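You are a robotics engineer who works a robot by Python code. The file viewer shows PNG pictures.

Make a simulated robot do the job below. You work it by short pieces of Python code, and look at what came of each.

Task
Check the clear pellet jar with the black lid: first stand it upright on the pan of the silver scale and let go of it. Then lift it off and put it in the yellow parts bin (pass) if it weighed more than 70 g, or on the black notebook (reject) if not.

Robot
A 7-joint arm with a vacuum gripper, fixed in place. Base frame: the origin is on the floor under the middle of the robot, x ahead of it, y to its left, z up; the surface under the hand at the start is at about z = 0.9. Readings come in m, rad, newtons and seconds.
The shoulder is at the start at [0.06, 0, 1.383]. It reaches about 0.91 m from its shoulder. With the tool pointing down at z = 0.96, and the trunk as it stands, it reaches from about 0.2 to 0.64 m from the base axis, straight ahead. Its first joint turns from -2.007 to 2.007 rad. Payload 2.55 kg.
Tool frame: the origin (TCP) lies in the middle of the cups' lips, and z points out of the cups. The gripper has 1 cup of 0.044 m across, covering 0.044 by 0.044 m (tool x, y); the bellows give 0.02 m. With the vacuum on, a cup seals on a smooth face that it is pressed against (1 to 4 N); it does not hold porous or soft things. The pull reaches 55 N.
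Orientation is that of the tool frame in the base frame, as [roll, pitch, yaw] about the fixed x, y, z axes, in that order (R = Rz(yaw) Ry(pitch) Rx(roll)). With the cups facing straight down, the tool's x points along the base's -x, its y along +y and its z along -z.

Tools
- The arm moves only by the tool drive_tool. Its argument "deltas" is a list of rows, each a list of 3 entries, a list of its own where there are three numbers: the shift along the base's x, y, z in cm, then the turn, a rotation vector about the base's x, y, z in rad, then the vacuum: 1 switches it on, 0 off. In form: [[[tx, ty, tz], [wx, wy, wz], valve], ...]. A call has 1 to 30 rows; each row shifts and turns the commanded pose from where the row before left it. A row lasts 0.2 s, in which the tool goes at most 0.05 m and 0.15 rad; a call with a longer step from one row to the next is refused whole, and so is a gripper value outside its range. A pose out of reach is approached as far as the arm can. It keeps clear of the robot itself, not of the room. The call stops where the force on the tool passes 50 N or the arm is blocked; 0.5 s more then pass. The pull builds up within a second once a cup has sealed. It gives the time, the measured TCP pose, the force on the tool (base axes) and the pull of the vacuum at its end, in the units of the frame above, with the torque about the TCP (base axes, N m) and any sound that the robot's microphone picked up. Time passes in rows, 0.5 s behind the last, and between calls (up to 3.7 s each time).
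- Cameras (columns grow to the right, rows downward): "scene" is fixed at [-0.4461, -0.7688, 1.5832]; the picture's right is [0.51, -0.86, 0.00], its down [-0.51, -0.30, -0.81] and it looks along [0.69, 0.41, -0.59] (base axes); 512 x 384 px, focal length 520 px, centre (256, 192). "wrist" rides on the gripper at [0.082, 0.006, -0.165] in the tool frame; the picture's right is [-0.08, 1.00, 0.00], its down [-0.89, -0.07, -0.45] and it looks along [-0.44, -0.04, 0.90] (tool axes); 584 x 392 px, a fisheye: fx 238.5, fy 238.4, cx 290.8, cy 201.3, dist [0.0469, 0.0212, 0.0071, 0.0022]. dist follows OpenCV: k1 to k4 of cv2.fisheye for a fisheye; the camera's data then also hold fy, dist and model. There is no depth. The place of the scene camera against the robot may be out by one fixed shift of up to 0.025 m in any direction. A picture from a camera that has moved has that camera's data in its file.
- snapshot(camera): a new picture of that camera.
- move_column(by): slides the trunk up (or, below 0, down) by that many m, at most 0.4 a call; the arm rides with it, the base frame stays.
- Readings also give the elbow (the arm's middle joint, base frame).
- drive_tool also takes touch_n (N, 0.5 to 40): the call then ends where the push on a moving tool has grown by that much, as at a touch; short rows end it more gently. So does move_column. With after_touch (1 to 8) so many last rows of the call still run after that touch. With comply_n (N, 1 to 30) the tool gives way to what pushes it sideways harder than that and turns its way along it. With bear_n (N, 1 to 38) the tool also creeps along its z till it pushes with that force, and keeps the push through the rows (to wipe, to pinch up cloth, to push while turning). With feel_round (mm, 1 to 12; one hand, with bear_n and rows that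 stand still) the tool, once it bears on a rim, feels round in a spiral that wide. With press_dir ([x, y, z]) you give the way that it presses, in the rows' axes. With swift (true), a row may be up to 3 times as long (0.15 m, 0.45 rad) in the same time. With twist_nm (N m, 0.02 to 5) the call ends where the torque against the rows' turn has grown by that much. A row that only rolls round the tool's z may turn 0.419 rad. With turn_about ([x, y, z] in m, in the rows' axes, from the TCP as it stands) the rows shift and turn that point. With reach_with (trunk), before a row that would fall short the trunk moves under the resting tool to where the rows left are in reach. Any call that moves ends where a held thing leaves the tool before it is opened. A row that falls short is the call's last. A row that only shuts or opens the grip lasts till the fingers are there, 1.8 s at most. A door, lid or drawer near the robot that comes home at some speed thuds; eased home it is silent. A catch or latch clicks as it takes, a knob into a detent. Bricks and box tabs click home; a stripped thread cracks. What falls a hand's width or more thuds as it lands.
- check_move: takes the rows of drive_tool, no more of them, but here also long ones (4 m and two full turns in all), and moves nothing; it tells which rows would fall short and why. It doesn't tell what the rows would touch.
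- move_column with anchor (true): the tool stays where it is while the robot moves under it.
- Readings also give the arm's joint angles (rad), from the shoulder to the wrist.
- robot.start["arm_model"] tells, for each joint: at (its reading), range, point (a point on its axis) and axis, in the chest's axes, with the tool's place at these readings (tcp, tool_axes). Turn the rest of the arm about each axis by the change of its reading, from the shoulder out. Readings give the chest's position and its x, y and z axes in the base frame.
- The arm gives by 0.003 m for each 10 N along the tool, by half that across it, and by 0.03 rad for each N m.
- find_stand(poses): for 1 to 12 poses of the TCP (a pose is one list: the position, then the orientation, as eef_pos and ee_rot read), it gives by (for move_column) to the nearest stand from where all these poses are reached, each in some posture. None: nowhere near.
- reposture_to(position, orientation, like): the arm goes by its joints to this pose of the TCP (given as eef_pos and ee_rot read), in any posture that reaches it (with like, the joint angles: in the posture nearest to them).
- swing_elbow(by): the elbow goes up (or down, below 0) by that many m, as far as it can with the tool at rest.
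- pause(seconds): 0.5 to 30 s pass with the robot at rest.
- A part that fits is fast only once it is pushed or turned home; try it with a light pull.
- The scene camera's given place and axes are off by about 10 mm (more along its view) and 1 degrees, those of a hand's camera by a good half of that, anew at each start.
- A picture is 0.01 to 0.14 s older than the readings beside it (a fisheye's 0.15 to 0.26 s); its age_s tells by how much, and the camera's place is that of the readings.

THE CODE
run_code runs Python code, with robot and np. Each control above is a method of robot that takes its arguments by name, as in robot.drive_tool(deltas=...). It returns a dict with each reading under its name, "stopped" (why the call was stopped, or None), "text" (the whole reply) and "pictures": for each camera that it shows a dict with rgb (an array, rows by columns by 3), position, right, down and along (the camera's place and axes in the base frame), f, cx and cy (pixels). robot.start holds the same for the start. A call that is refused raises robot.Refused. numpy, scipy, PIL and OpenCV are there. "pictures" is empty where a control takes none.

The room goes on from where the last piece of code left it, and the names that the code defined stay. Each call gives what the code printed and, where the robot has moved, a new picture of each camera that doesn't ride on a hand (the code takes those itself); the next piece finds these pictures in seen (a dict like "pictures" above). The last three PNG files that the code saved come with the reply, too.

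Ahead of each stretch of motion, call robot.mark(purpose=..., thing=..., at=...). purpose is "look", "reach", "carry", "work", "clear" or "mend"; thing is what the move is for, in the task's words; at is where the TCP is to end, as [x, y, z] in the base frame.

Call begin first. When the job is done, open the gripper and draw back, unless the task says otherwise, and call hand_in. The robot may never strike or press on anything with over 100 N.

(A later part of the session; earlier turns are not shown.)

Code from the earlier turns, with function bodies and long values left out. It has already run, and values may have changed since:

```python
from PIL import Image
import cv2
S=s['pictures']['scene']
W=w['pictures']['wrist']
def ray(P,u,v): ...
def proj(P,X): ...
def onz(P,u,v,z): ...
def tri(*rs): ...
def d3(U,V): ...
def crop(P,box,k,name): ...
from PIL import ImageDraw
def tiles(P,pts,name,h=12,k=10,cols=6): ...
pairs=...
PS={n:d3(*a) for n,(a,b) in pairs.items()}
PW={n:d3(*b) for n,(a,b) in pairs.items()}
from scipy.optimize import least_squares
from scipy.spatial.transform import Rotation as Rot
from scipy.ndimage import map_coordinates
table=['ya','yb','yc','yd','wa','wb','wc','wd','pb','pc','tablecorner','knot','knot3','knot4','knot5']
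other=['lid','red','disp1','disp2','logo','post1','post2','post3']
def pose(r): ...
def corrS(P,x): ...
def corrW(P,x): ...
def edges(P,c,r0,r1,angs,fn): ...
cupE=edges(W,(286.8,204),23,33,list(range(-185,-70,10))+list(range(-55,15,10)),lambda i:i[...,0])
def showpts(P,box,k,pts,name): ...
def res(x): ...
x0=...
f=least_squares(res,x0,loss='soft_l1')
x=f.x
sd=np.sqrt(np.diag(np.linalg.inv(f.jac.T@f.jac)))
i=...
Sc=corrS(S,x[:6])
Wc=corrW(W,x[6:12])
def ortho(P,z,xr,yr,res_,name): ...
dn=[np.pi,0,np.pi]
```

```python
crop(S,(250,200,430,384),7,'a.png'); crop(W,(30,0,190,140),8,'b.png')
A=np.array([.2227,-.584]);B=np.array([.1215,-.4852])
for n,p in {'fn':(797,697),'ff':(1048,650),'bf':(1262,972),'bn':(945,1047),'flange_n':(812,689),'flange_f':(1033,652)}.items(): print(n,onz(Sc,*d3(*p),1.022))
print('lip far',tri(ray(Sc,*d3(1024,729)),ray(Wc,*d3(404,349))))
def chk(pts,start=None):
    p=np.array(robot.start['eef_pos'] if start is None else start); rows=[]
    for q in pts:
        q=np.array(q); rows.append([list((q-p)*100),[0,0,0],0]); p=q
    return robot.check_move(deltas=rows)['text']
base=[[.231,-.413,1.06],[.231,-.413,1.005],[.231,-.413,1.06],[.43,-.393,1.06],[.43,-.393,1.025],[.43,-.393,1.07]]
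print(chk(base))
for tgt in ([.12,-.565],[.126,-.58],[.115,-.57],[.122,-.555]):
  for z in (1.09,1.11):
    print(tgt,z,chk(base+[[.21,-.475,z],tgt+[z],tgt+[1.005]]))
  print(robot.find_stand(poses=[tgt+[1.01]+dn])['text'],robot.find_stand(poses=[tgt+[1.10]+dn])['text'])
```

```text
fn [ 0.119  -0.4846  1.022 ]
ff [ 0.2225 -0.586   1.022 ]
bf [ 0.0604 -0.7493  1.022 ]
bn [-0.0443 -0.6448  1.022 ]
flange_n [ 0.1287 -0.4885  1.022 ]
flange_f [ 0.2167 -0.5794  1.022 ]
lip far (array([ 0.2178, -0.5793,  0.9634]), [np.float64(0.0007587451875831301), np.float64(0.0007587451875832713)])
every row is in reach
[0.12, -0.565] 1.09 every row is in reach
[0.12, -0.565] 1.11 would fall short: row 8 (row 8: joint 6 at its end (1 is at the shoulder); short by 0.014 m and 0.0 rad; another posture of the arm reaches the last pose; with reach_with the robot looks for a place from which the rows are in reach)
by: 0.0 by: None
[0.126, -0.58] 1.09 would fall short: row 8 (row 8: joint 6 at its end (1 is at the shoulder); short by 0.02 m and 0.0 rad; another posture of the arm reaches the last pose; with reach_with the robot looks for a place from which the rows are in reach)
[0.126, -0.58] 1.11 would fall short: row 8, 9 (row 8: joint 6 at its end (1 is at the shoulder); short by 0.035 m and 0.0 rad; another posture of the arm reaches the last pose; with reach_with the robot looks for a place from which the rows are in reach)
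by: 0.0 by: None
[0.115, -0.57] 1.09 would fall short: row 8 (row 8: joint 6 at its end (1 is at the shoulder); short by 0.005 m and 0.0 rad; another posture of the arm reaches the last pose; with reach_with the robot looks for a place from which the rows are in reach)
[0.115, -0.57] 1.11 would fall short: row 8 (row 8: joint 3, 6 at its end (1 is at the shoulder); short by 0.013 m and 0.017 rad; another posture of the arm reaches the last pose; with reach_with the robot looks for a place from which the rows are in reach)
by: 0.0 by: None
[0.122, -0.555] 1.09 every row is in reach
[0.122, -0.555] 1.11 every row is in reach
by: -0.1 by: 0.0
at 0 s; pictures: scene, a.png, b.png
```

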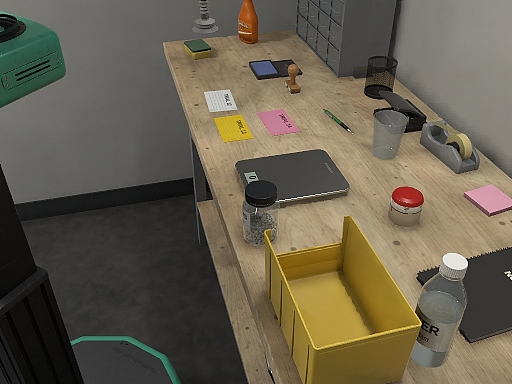

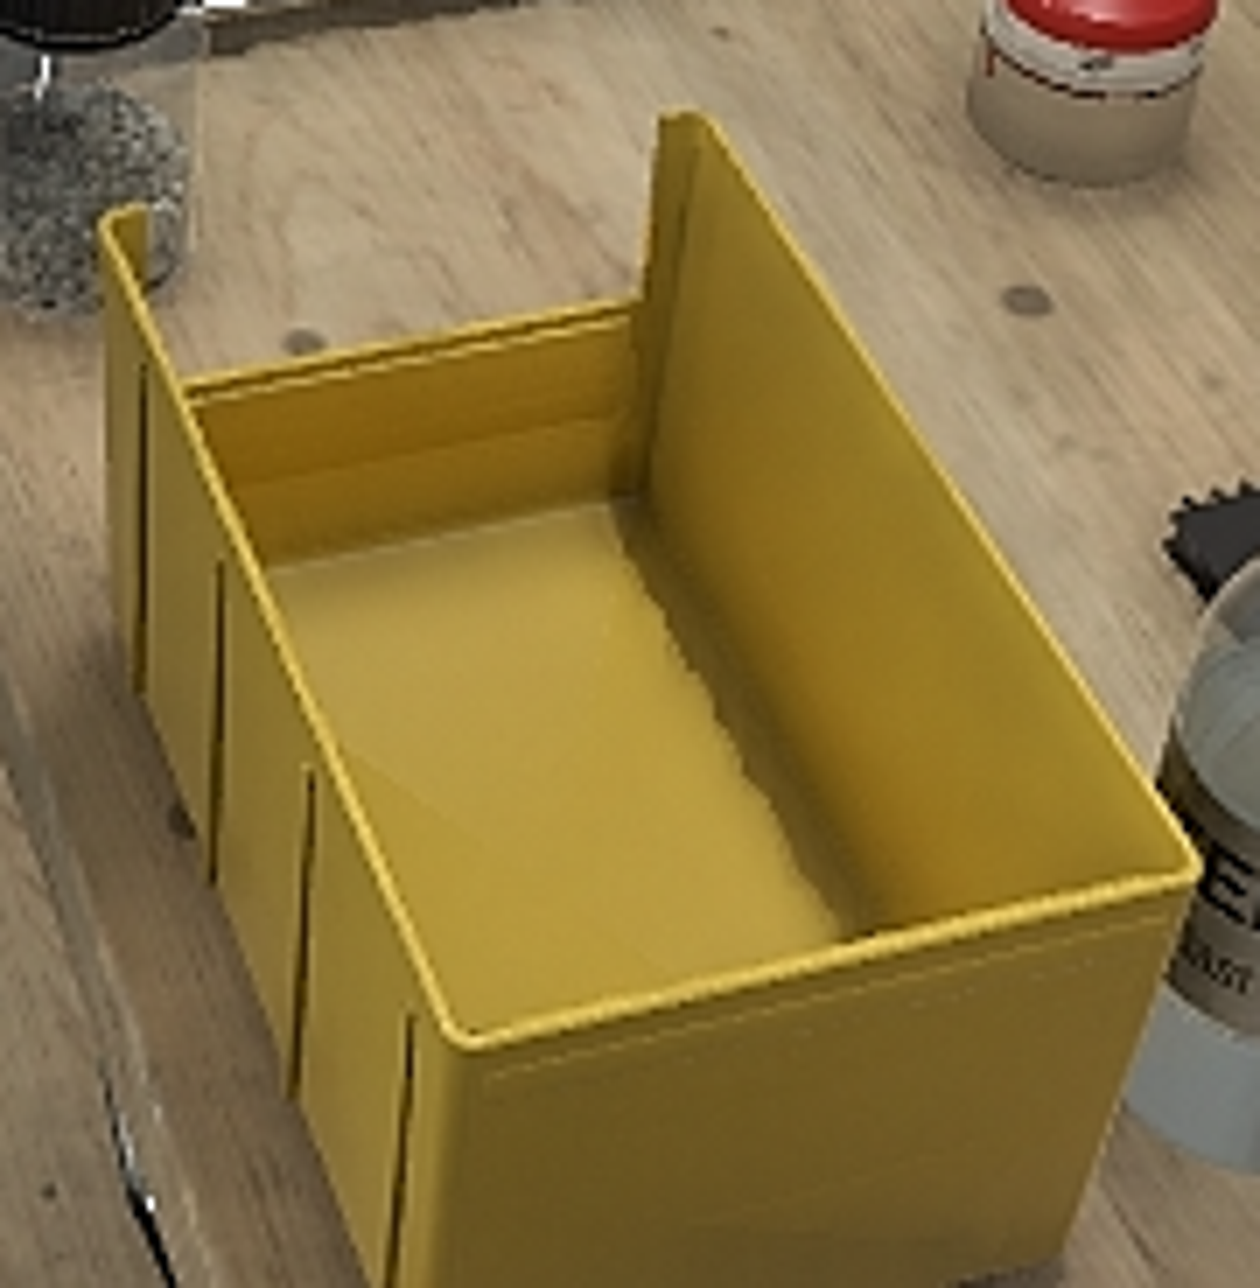

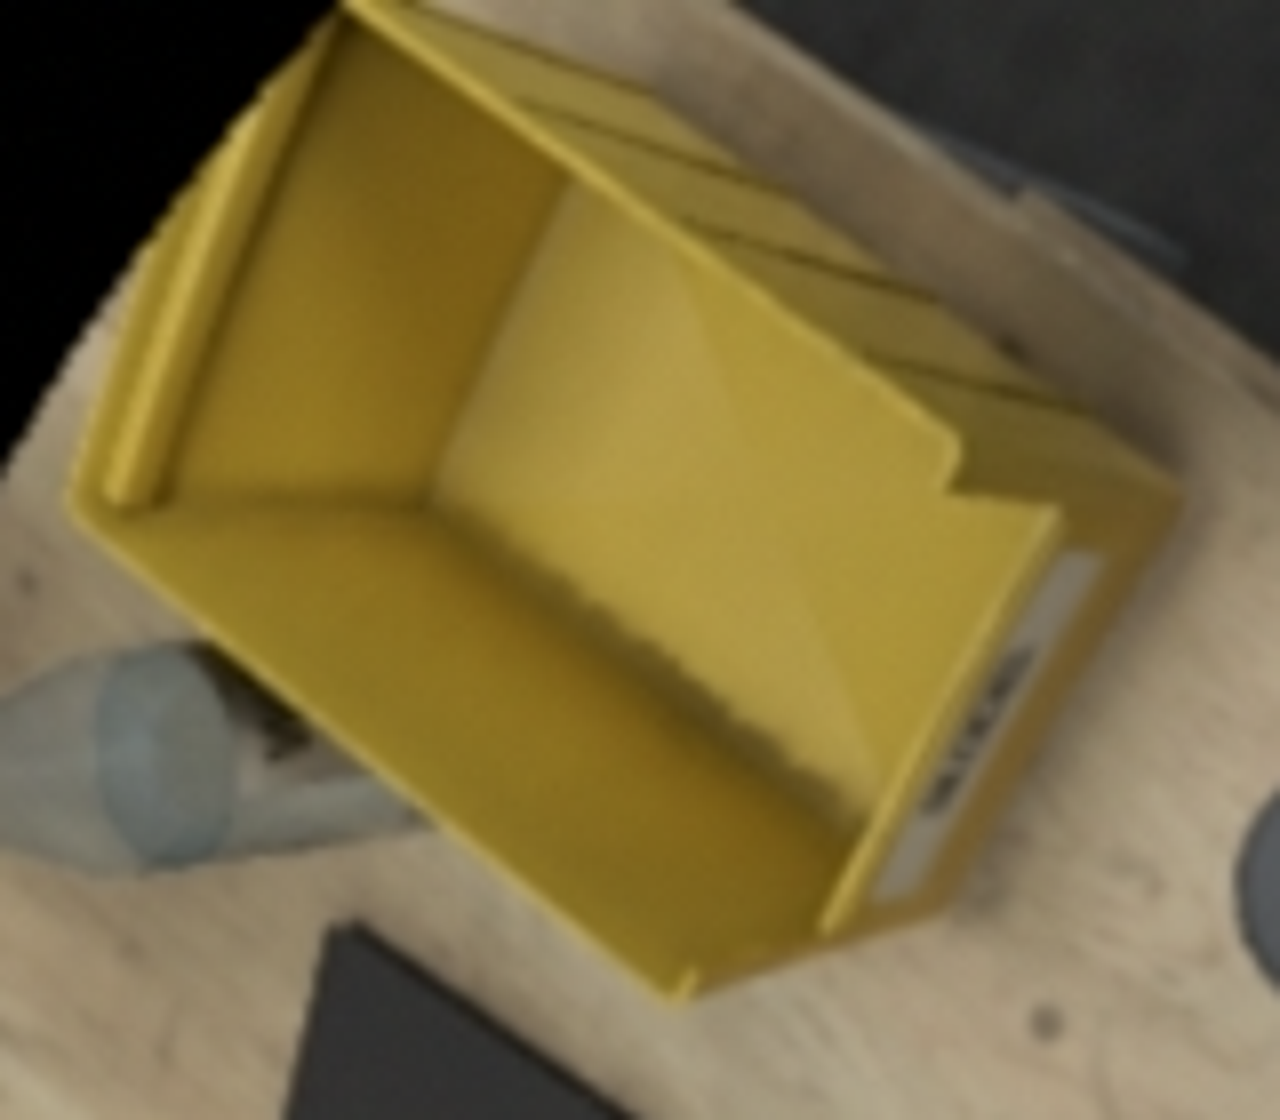

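```python
from scipy.interpolate import splprep,splev
cur=robot.start
def bez(pts,n=400):
    from math import comb
    pts=np.array(pts,float); m=len(pts)-1; t=np.linspace(0,1,n)[:,None]
    return sum(comb(m,i)*t**i*(1-t)**(m-i)*pts[i] for i in range(m+1))
def sample(path,vmax=.04,acc=.014):
    s=np.r_[0,np.cumsum(np.linalg.norm(np.diff(path[:,:3],axis=0),axis=1))]; L=s[-1]
    n=1
    while True:
        v=np.array([min(vmax,acc*(i+.7),acc*(n-i-.3)) for i in range(n)])
        if v.sum()>=L: break
        n+=1
    q=np.r_[0,np.cumsum(v*L/v.sum())]
    return np.stack([np.interp(q,s,path[:,k]) for k in range(path.shape[1])],1)
def mkrows(P,valve): return [[[float(a) for a in d[:3]*100],[0,0,0],valve] for d in np.diff(P,axis=0)]
def wsnap():
    p=robot.snapshot(camera='wrist')['pictures']['wrist']; p['tool']=pose(cur); return p
def ssnap(): return robot.snapshot(camera='scene')['pictures']['scene']
tgt=[.2314,-.413,1.045]
robot.mark(purpose='reach',thing='clear pellet jar with the black lid',at=[.2314,-.413,1.006])
rows=mkrows(sample(bez([cur['eef_pos'],[.2314,-.413,1.14],tgt]),.045,.018),0)
cur=robot.drive_tool(deltas=rows); print(cur['text'])
W1=wsnap(); S1=ssnap()
Image.fromarray(W1['rgb']).resize((1752,1176),Image.LANCZOS).save('w1.png'); crop(S1,(220,130,310,260),9,'a.png')
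```

```text
clock: 3.0
eef_pos: [0.2314, -0.4122, 1.0459]
ee_rot: [-3.141, 0.001, 3.141]
ft_force: [0.6, -0.7, 0.7]
wrist_torque: [0.01, 0.0, 0.0]
pull: 0.1
joint angles: [1.175, 0.707, 0.218, 1.658, 0.0, 0.559, -1.173]
elbow: [0.1553, -0.2271, 1.5669]
joints allow a turn about the tool's z of: [4.189, -1.745]
trunk travel left (down, up): [-0.935, 0.055]
chest position: [-0.0008, -0.0018, 1.3841]
chest axes: [[1.0, 0.0, 0.0], [0.0, 1.0, 0.0007], [0.0, -0.0007, 1.0]]
at 3 s; pictures: scene, w1.png, a.png
```

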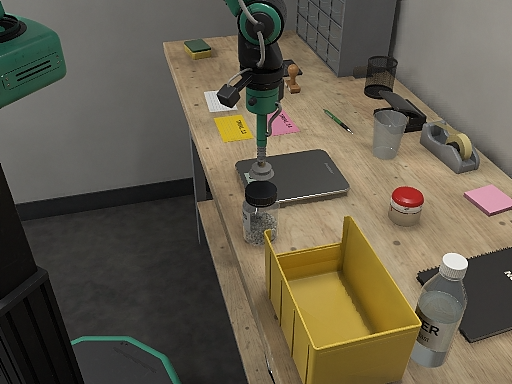

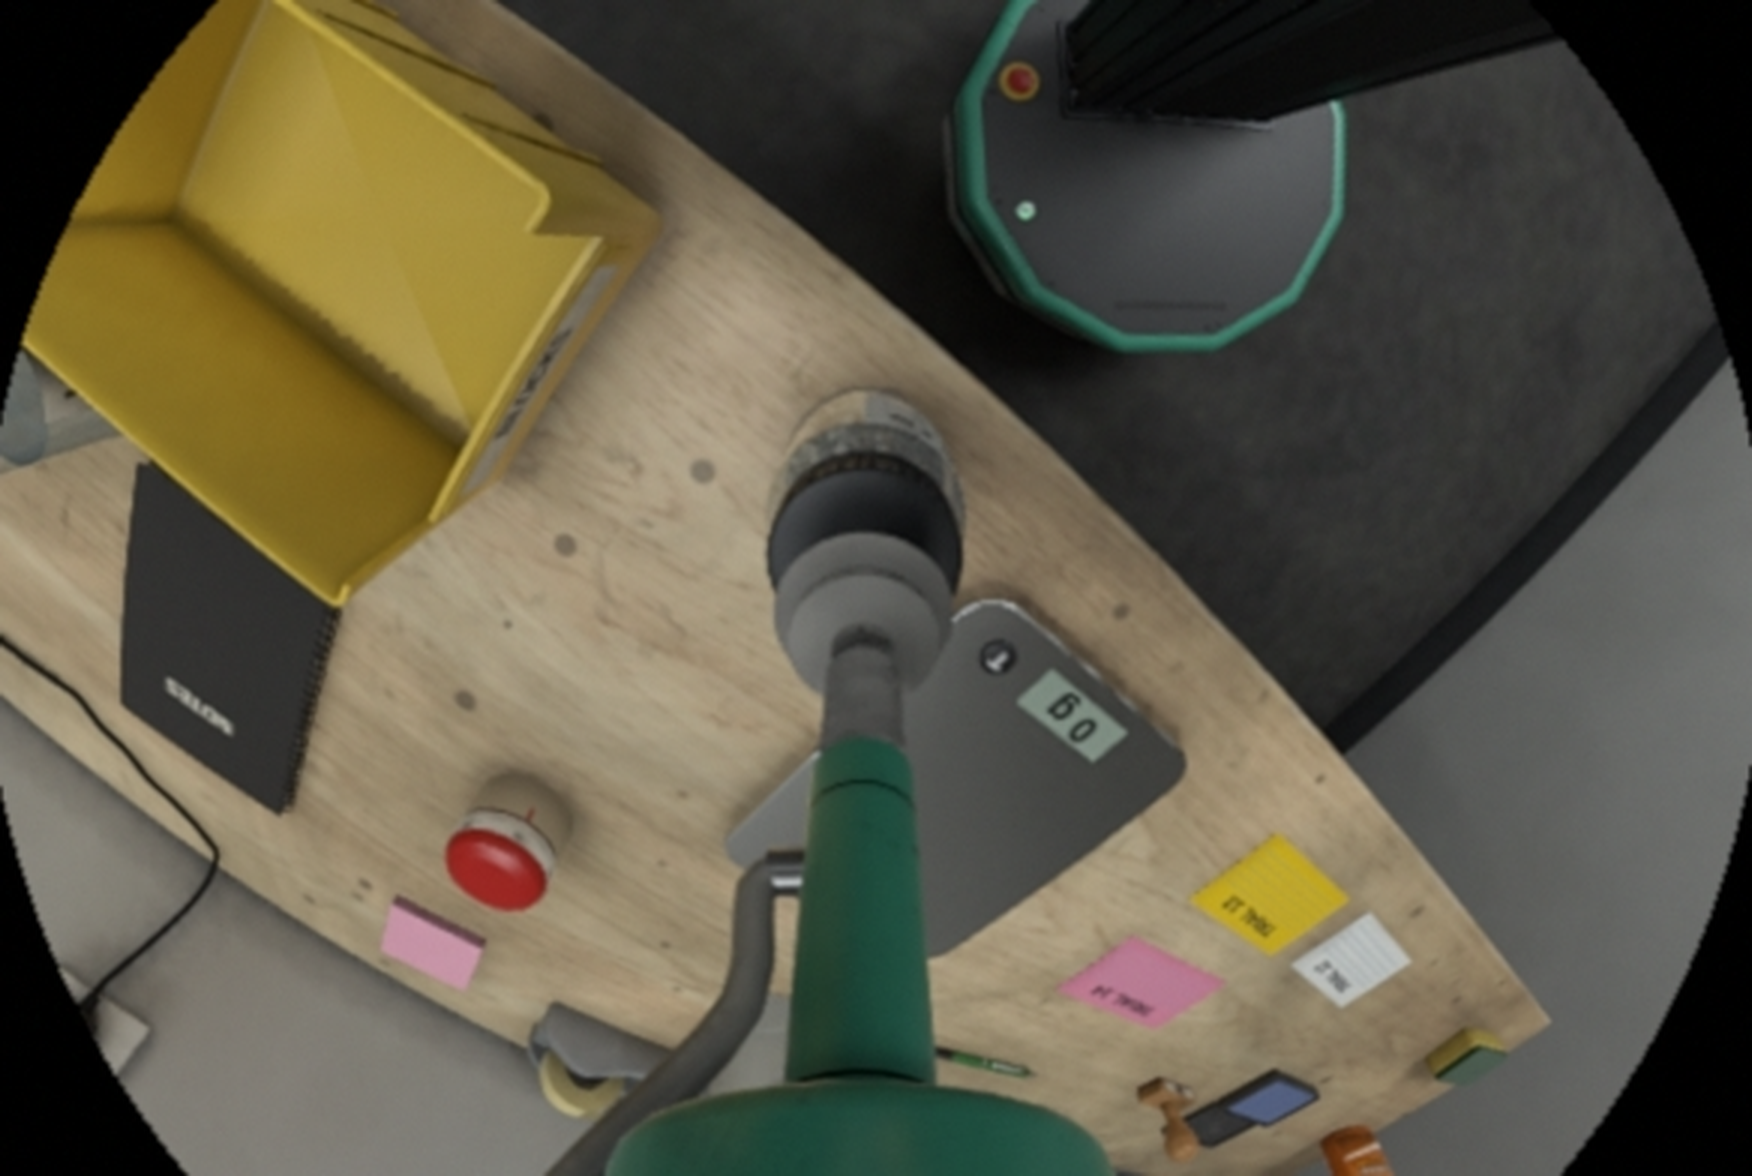

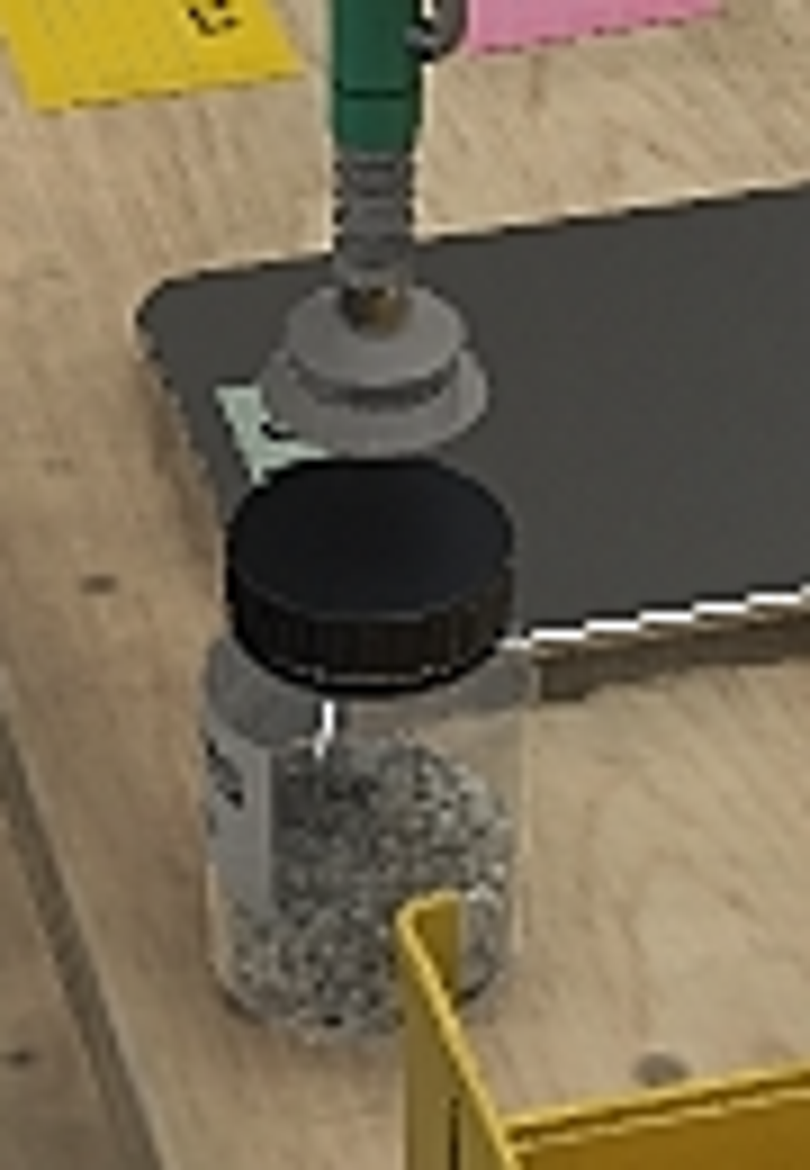

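```python
W1c=corrW(W1,x[6:12]); S1c=corrS(S1,x[:6])
def circ(c,r,n=36): return [np.array(c)+r*np.array([np.cos(a),np.sin(a),0]) for a in np.linspace(0,2*np.pi,n,endpoint=False)]
lid=np.array([.2314,-.413,1.0087])
showpts(W1,(240,120,340,240),9,[proj(W1c,p) for p in circ(lid,.029)+circ(cur['eef_pos'],.022)],'a.png')
showpts(S1,(220,130,310,260),9,[proj(S1c,p) for p in circ(lid,.029)+circ(cur['eef_pos'],.022)+circ([.2314,-.413,.899],.031)],'b.png')
for n,p in {'knot':(465,700),'knot3':(1121,611),'knot5':(1320,778),'disp1':(1128,733),'disp2':(1095,762),'ya':(1278,833)}.items():
    print(n,tri(ray(Wc,*PW[n]),ray(W1c,*d3(*p)),ray(Sc,*PS[n])),tri(ray(Wc,*PW[n]),ray(W1c,*d3(*p)))[0])
```

```text
knot (array([ 0.3432, -0.6498,  0.8989]), [np.float64(0.002018729038282635), np.float64(0.0032924530414554874), np.float64(0.0015959112493597841)]) [ 0.3376 -0.6386  0.9136]
knot3 (array([ 0.3147, -0.2947,  0.8999]), [np.float64(0.00118064051422134), np.float64(0.0025623292268856777), np.float64(0.0016294647515036121)]) [ 0.3127 -0.2952  0.9071]
knot5 (array([ 0.4458, -0.1454,  0.9001]), [np.float64(0.0004972781703799988), np.float64(0.0020289312167160855), np.float64(0.0017600358867510021)]) [ 0.4437 -0.1467  0.9045]
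disp1 (array([ 0.3745, -0.2919,  0.9202]), [np.float64(0.0013029122876268397), np.float64(0.0029543576425361414), np.float64(0.0022704550092974927)]) [ 0.3717 -0.2924  0.9276]
disp2 (array([ 0.3924, -0.308 ,  0.9186]), [np.float64(0.0013030757799228855), np.float64(0.0036161698931372705), np.float64(0.0026022608285271812)]) [ 0.3882 -0.3078  0.9274]
ya (array([ 0.4858, -0.1672,  0.9026]), [np.float64(0.0004947754768647983), np.float64(0.003034763871411298), np.float64(0.0026704502853132097)]) [ 0.4822 -0.1686  0.9089]
at 3 s; pictures: a.png, b.png
```

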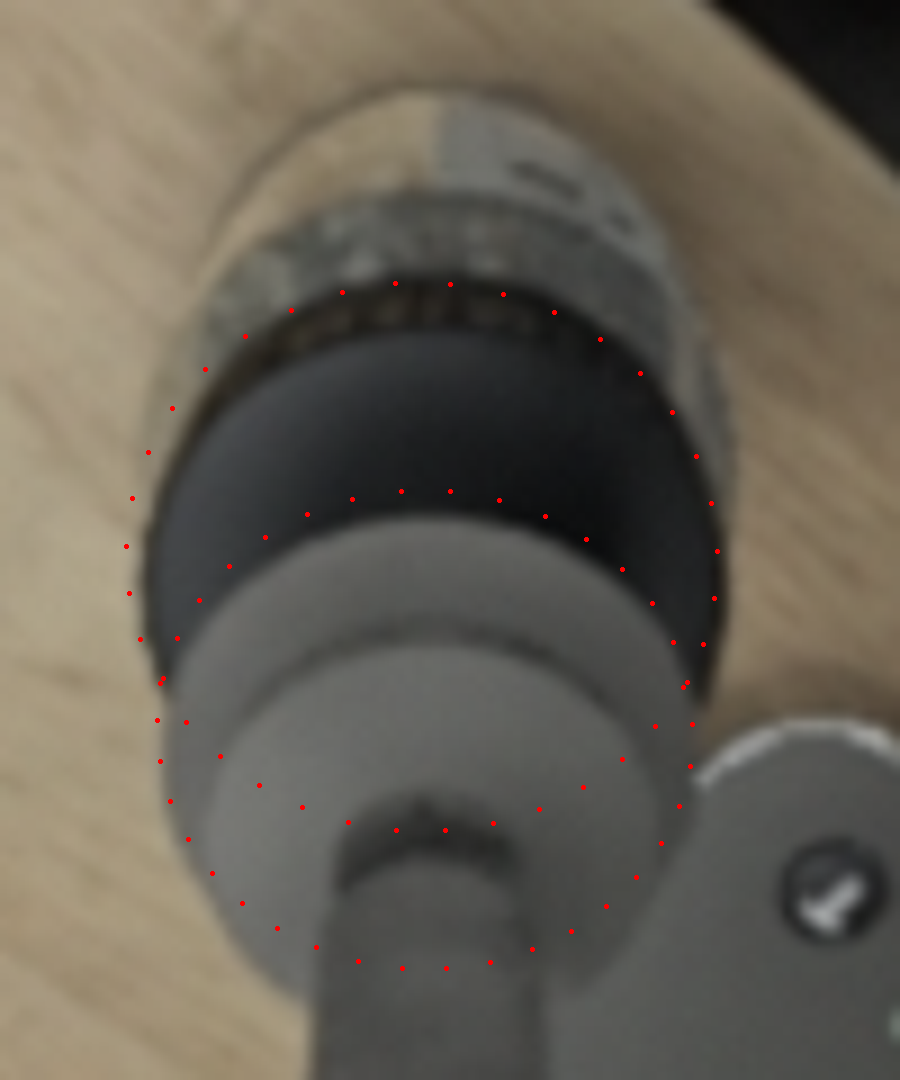

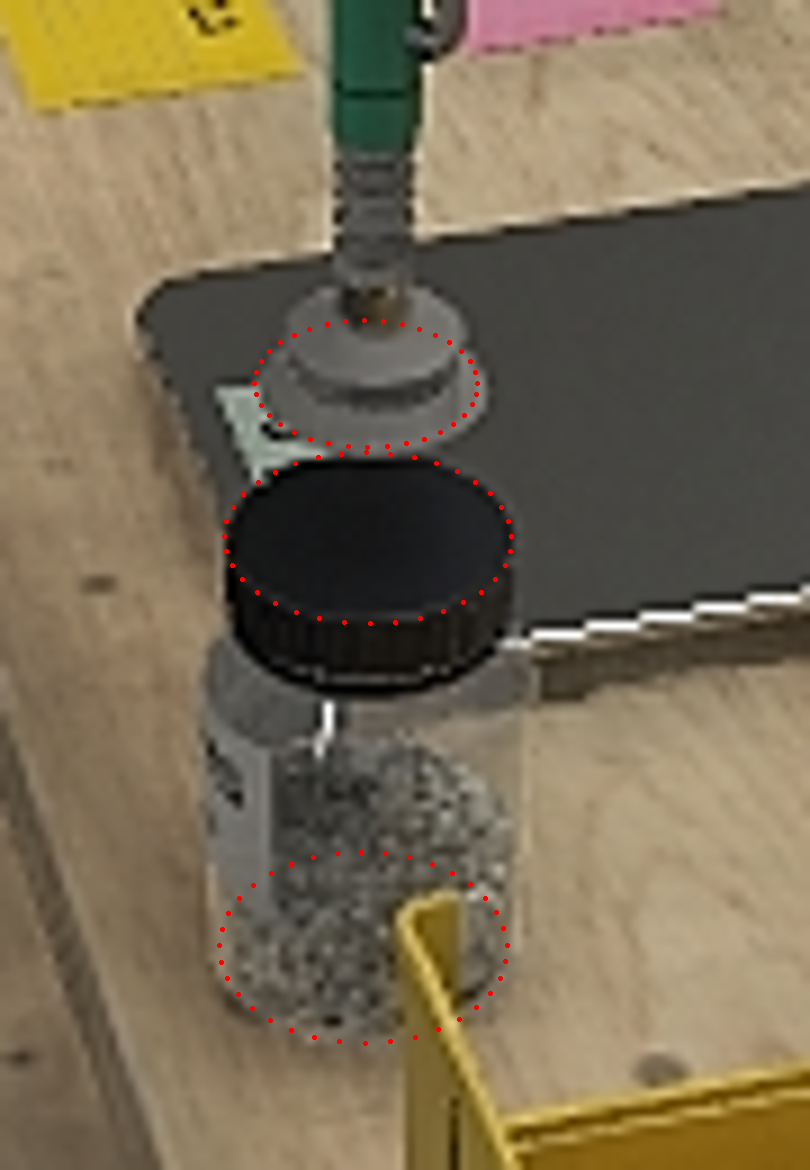

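```python
for P in (W,W1):
    t,R=P['tool']; print(t,R.T@(P['position']-t),R.T@P['right'],R.T@P['along'],proj(P,t),P['age_s'])
W1b=wsnap(); t,R=W1b['tool']; print(R.T@(W1b['position']-t),R.T@W1b['along'],proj(W1b,t))
print(robot.snapshot(camera='wrist').keys())
showpts(W,(240,120,340,240),9,[proj(Wc,p) for p in circ(W['tool'][0],.022)],'a.png')
```

```text
[ 0.2954 -0.2651  1.2582] [ 0.0831  0.0059 -0.1653] [-0.0803  0.9967 -0.0017] [-0.4416 -0.0341  0.8966] [291.5222 203.2338] 0.174
[ 0.2314 -0.4122  1.0459] [ 0.0815  0.0062 -0.1658] [-0.0776  0.997  -0.0005] [-0.444  -0.0341  0.8954] [290.9391 200.5136] 0.188
[ 0.0815  0.0062 -0.1658] [-0.444  -0.0341  0.8954] [290.9391 200.5136]
dict_keys(['stopped', 'text', 'taken', 'pictures'])
at 3 s; pictures: a.png
```

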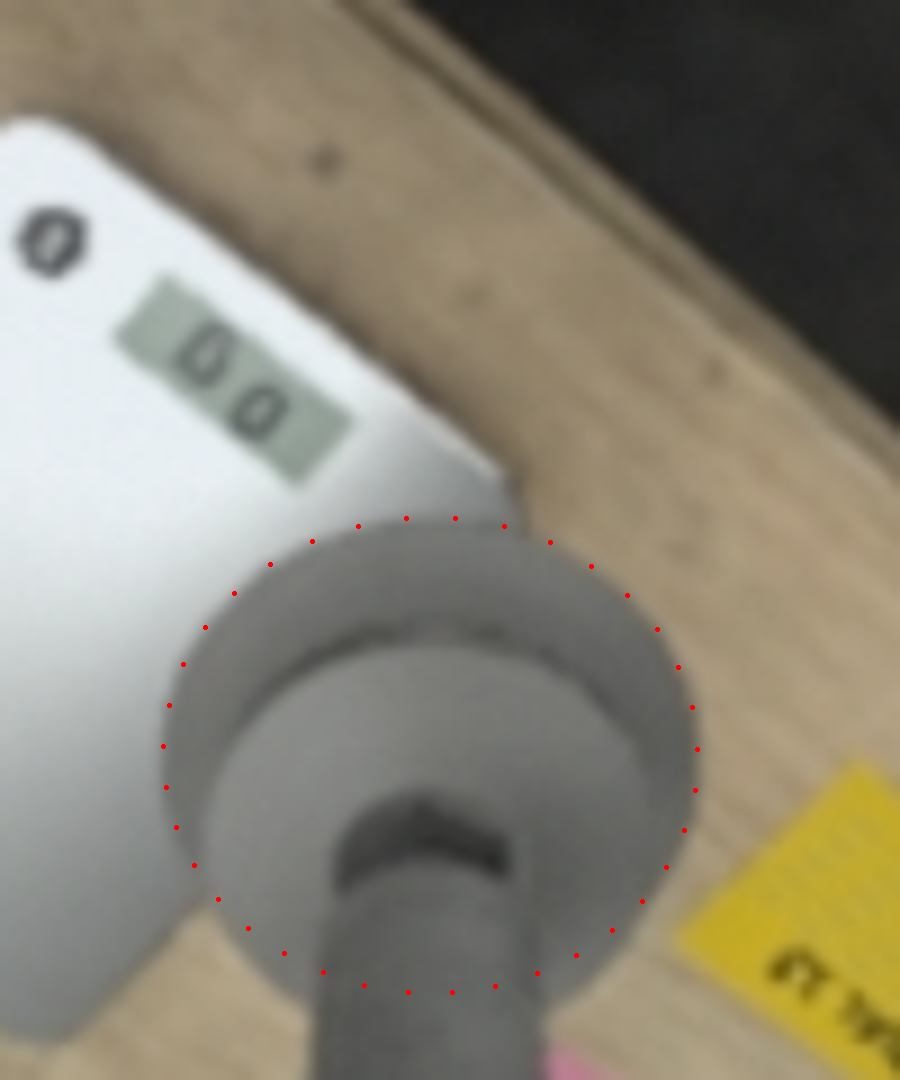

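```python
robot.mark(purpose='reach',thing='clear pellet jar with the black lid',at=[.2325,-.412,1.006])
rows=[[[.11,.1,-1.5],[0,0,0],0],[[0,0,-1.0],[0,0,0],1]]+[[[0,0,-.3],[0,0,0],1]]*8
cur=robot.drive_tool(deltas=rows,touch_n=3); print(cur['text'])
W2=wsnap(); S2=ssnap()
crop(W2,(240,120,340,260),7,'a.png'); crop(S2,(220,130,310,260),8,'b.png')
```

```text
clock: 4.9
eef_pos: [0.2325, -0.4104, 1.0198]
ee_rot: [3.14, 0.002, 3.141]
ft_force: [5.5, 3.6, 0.4]
wrist_torque: [0.0, -0.03, -0.01]
pull: 54.4
joint angles: [1.173, 0.77, 0.236, 1.62, 0.003, 0.518, -1.176]
elbow: [0.16, -0.2403, 1.5513]
joints allow a turn about the tool's z of: [4.189, -1.745]
trunk travel left (down, up): [-0.935, 0.055]
chest position: [-0.0011, 0.002, 1.3837]
chest axes: [[1.0, 0.0, 0.0006], [0.0, 1.0, -0.0017], [-0.0006, 0.0017, 1.0]]
stopped in row 4: the force on the tool changed by as much as was asked; the commanded pose now lies on the row's line, as far along as the tool got
at 5 s; pictures: scene, a.png, b.png
```

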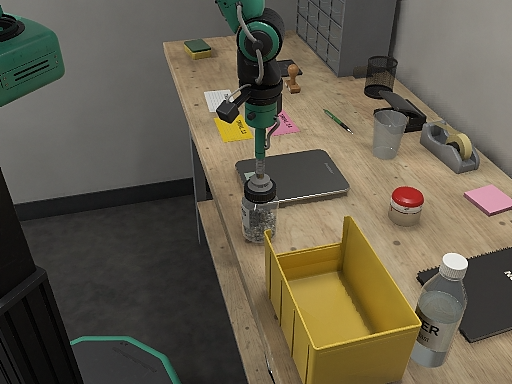

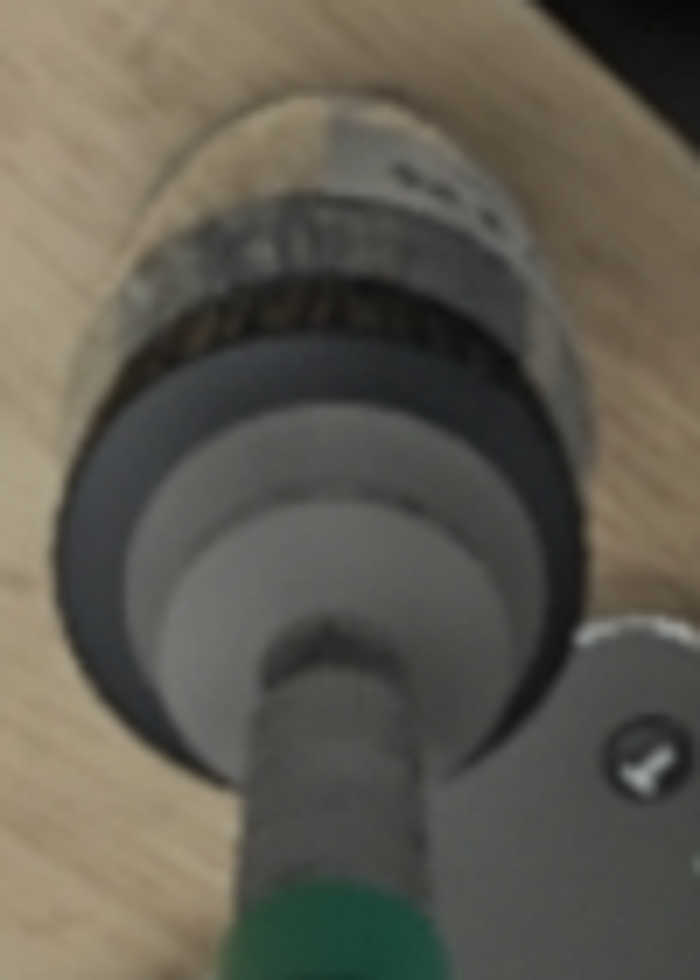

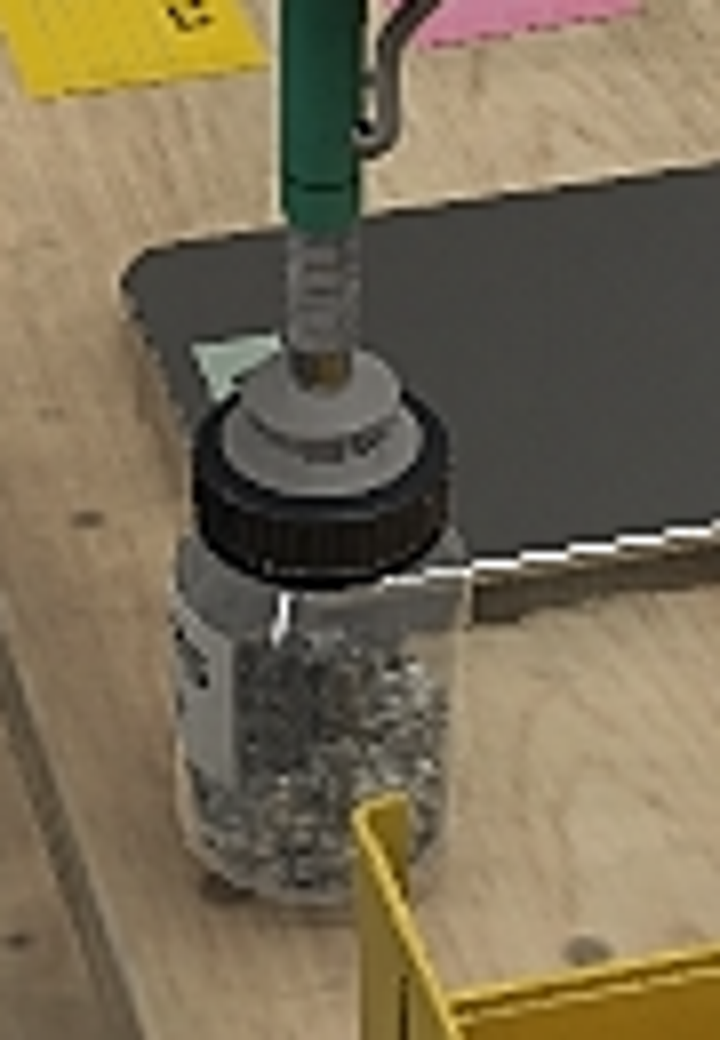

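```python
cur=robot.pause(seconds=0.5); print(cur['text'])
W2=wsnap(); S2=ssnap()
crop(W2,(240,120,340,260),7,'a.png')
im=Image.new('RGB',(1440,1040))
for i,P in enumerate((S1,S2)): im.paste(Image.fromarray(P['rgb']).crop((220,130,310,260)).resize((720,1040),Image.BICUBIC),(720*i,0))
im.save('b.png')
```

```text
clock: 5.5
eef_pos: [0.2324, -0.4103, 1.0199]
ee_rot: [3.14, 0.002, 3.141]
ft_force: [3.6, 3.0, 0.8]
mean force: [4.45, 2.78, 0.92]
wrist_torque: [0.01, -0.04, -0.01]
pull: 55.1
joint angles: [1.173, 0.77, 0.236, 1.621, 0.003, 0.518, -1.176]
elbow: [0.16, -0.2403, 1.5513]
trunk travel left (down, up): [-0.935, 0.055]
chest position: [-0.0011, 0.0021, 1.3837]
chest axes: [[1.0, 0.0, 0.0007], [0.0, 1.0, -0.0018], [-0.0007, 0.0018, 1.0]]
at 6 s; pictures: scene, a.png, b.png
```

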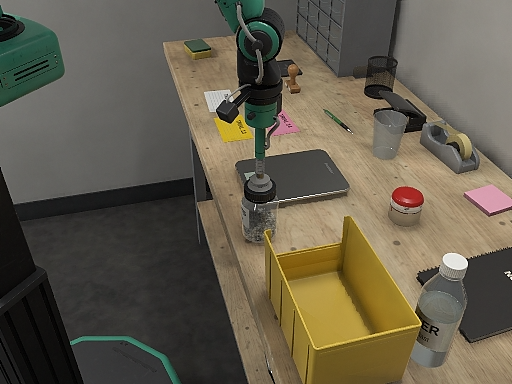

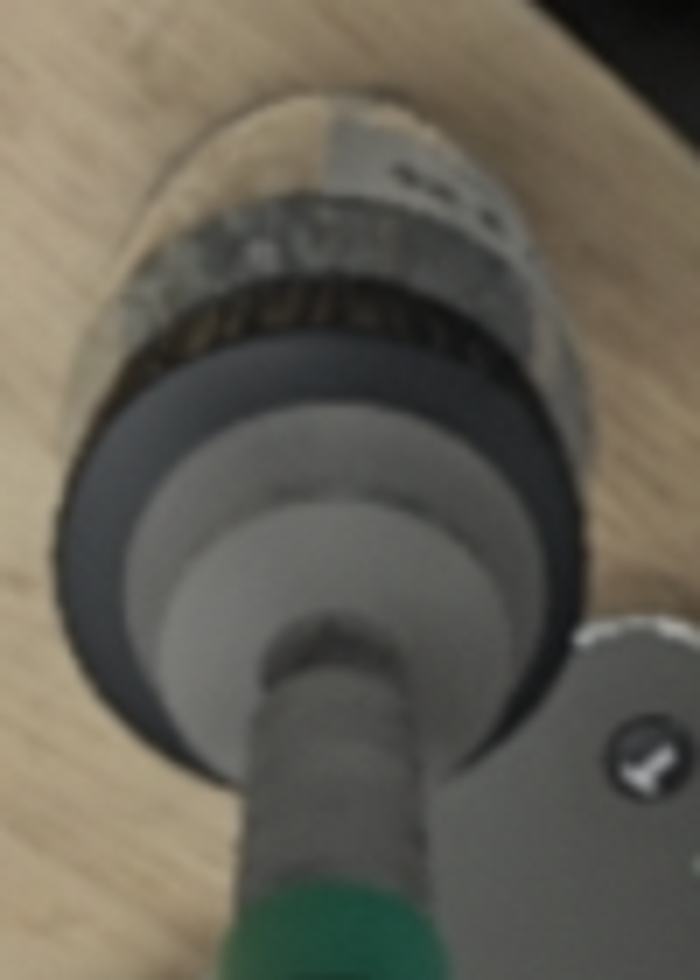

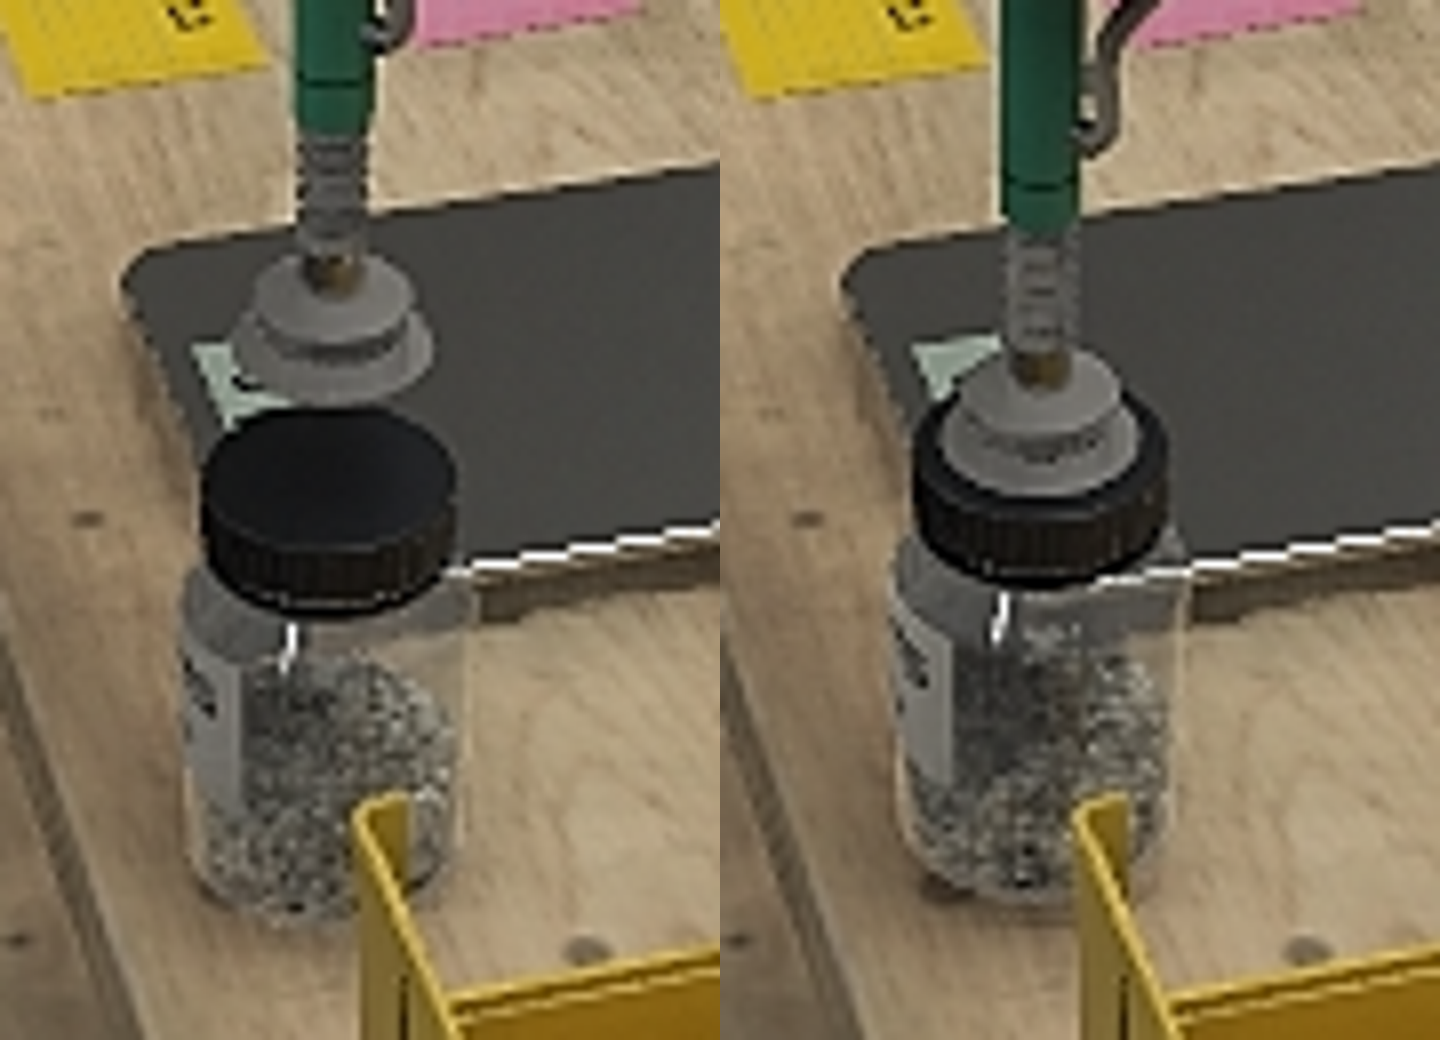

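```python
im=Image.new('RGB',(1680,1400))
for i in range(3):
    P=ssnap(); im.paste(Image.fromarray(P['rgb']).crop((225,160,295,250)).resize((560,720),Image.BICUBIC),(560*i,0))
    Q=wsnap(); im.paste(Image.fromarray(Q['rgb']).crop((240,125,334,239)).resize((560,680),Image.BICUBIC),(560*i,720))
im.save('a.png')
Image.fromarray(Q['rgb']).resize((1752,1176),Image.LANCZOS).save('b.png')
Image.fromarray(P['rgb']).resize((1536,1152),Image.LANCZOS).save('c.png')
```

```text
at 6 s; pictures: a.png, b.png, c.png
```

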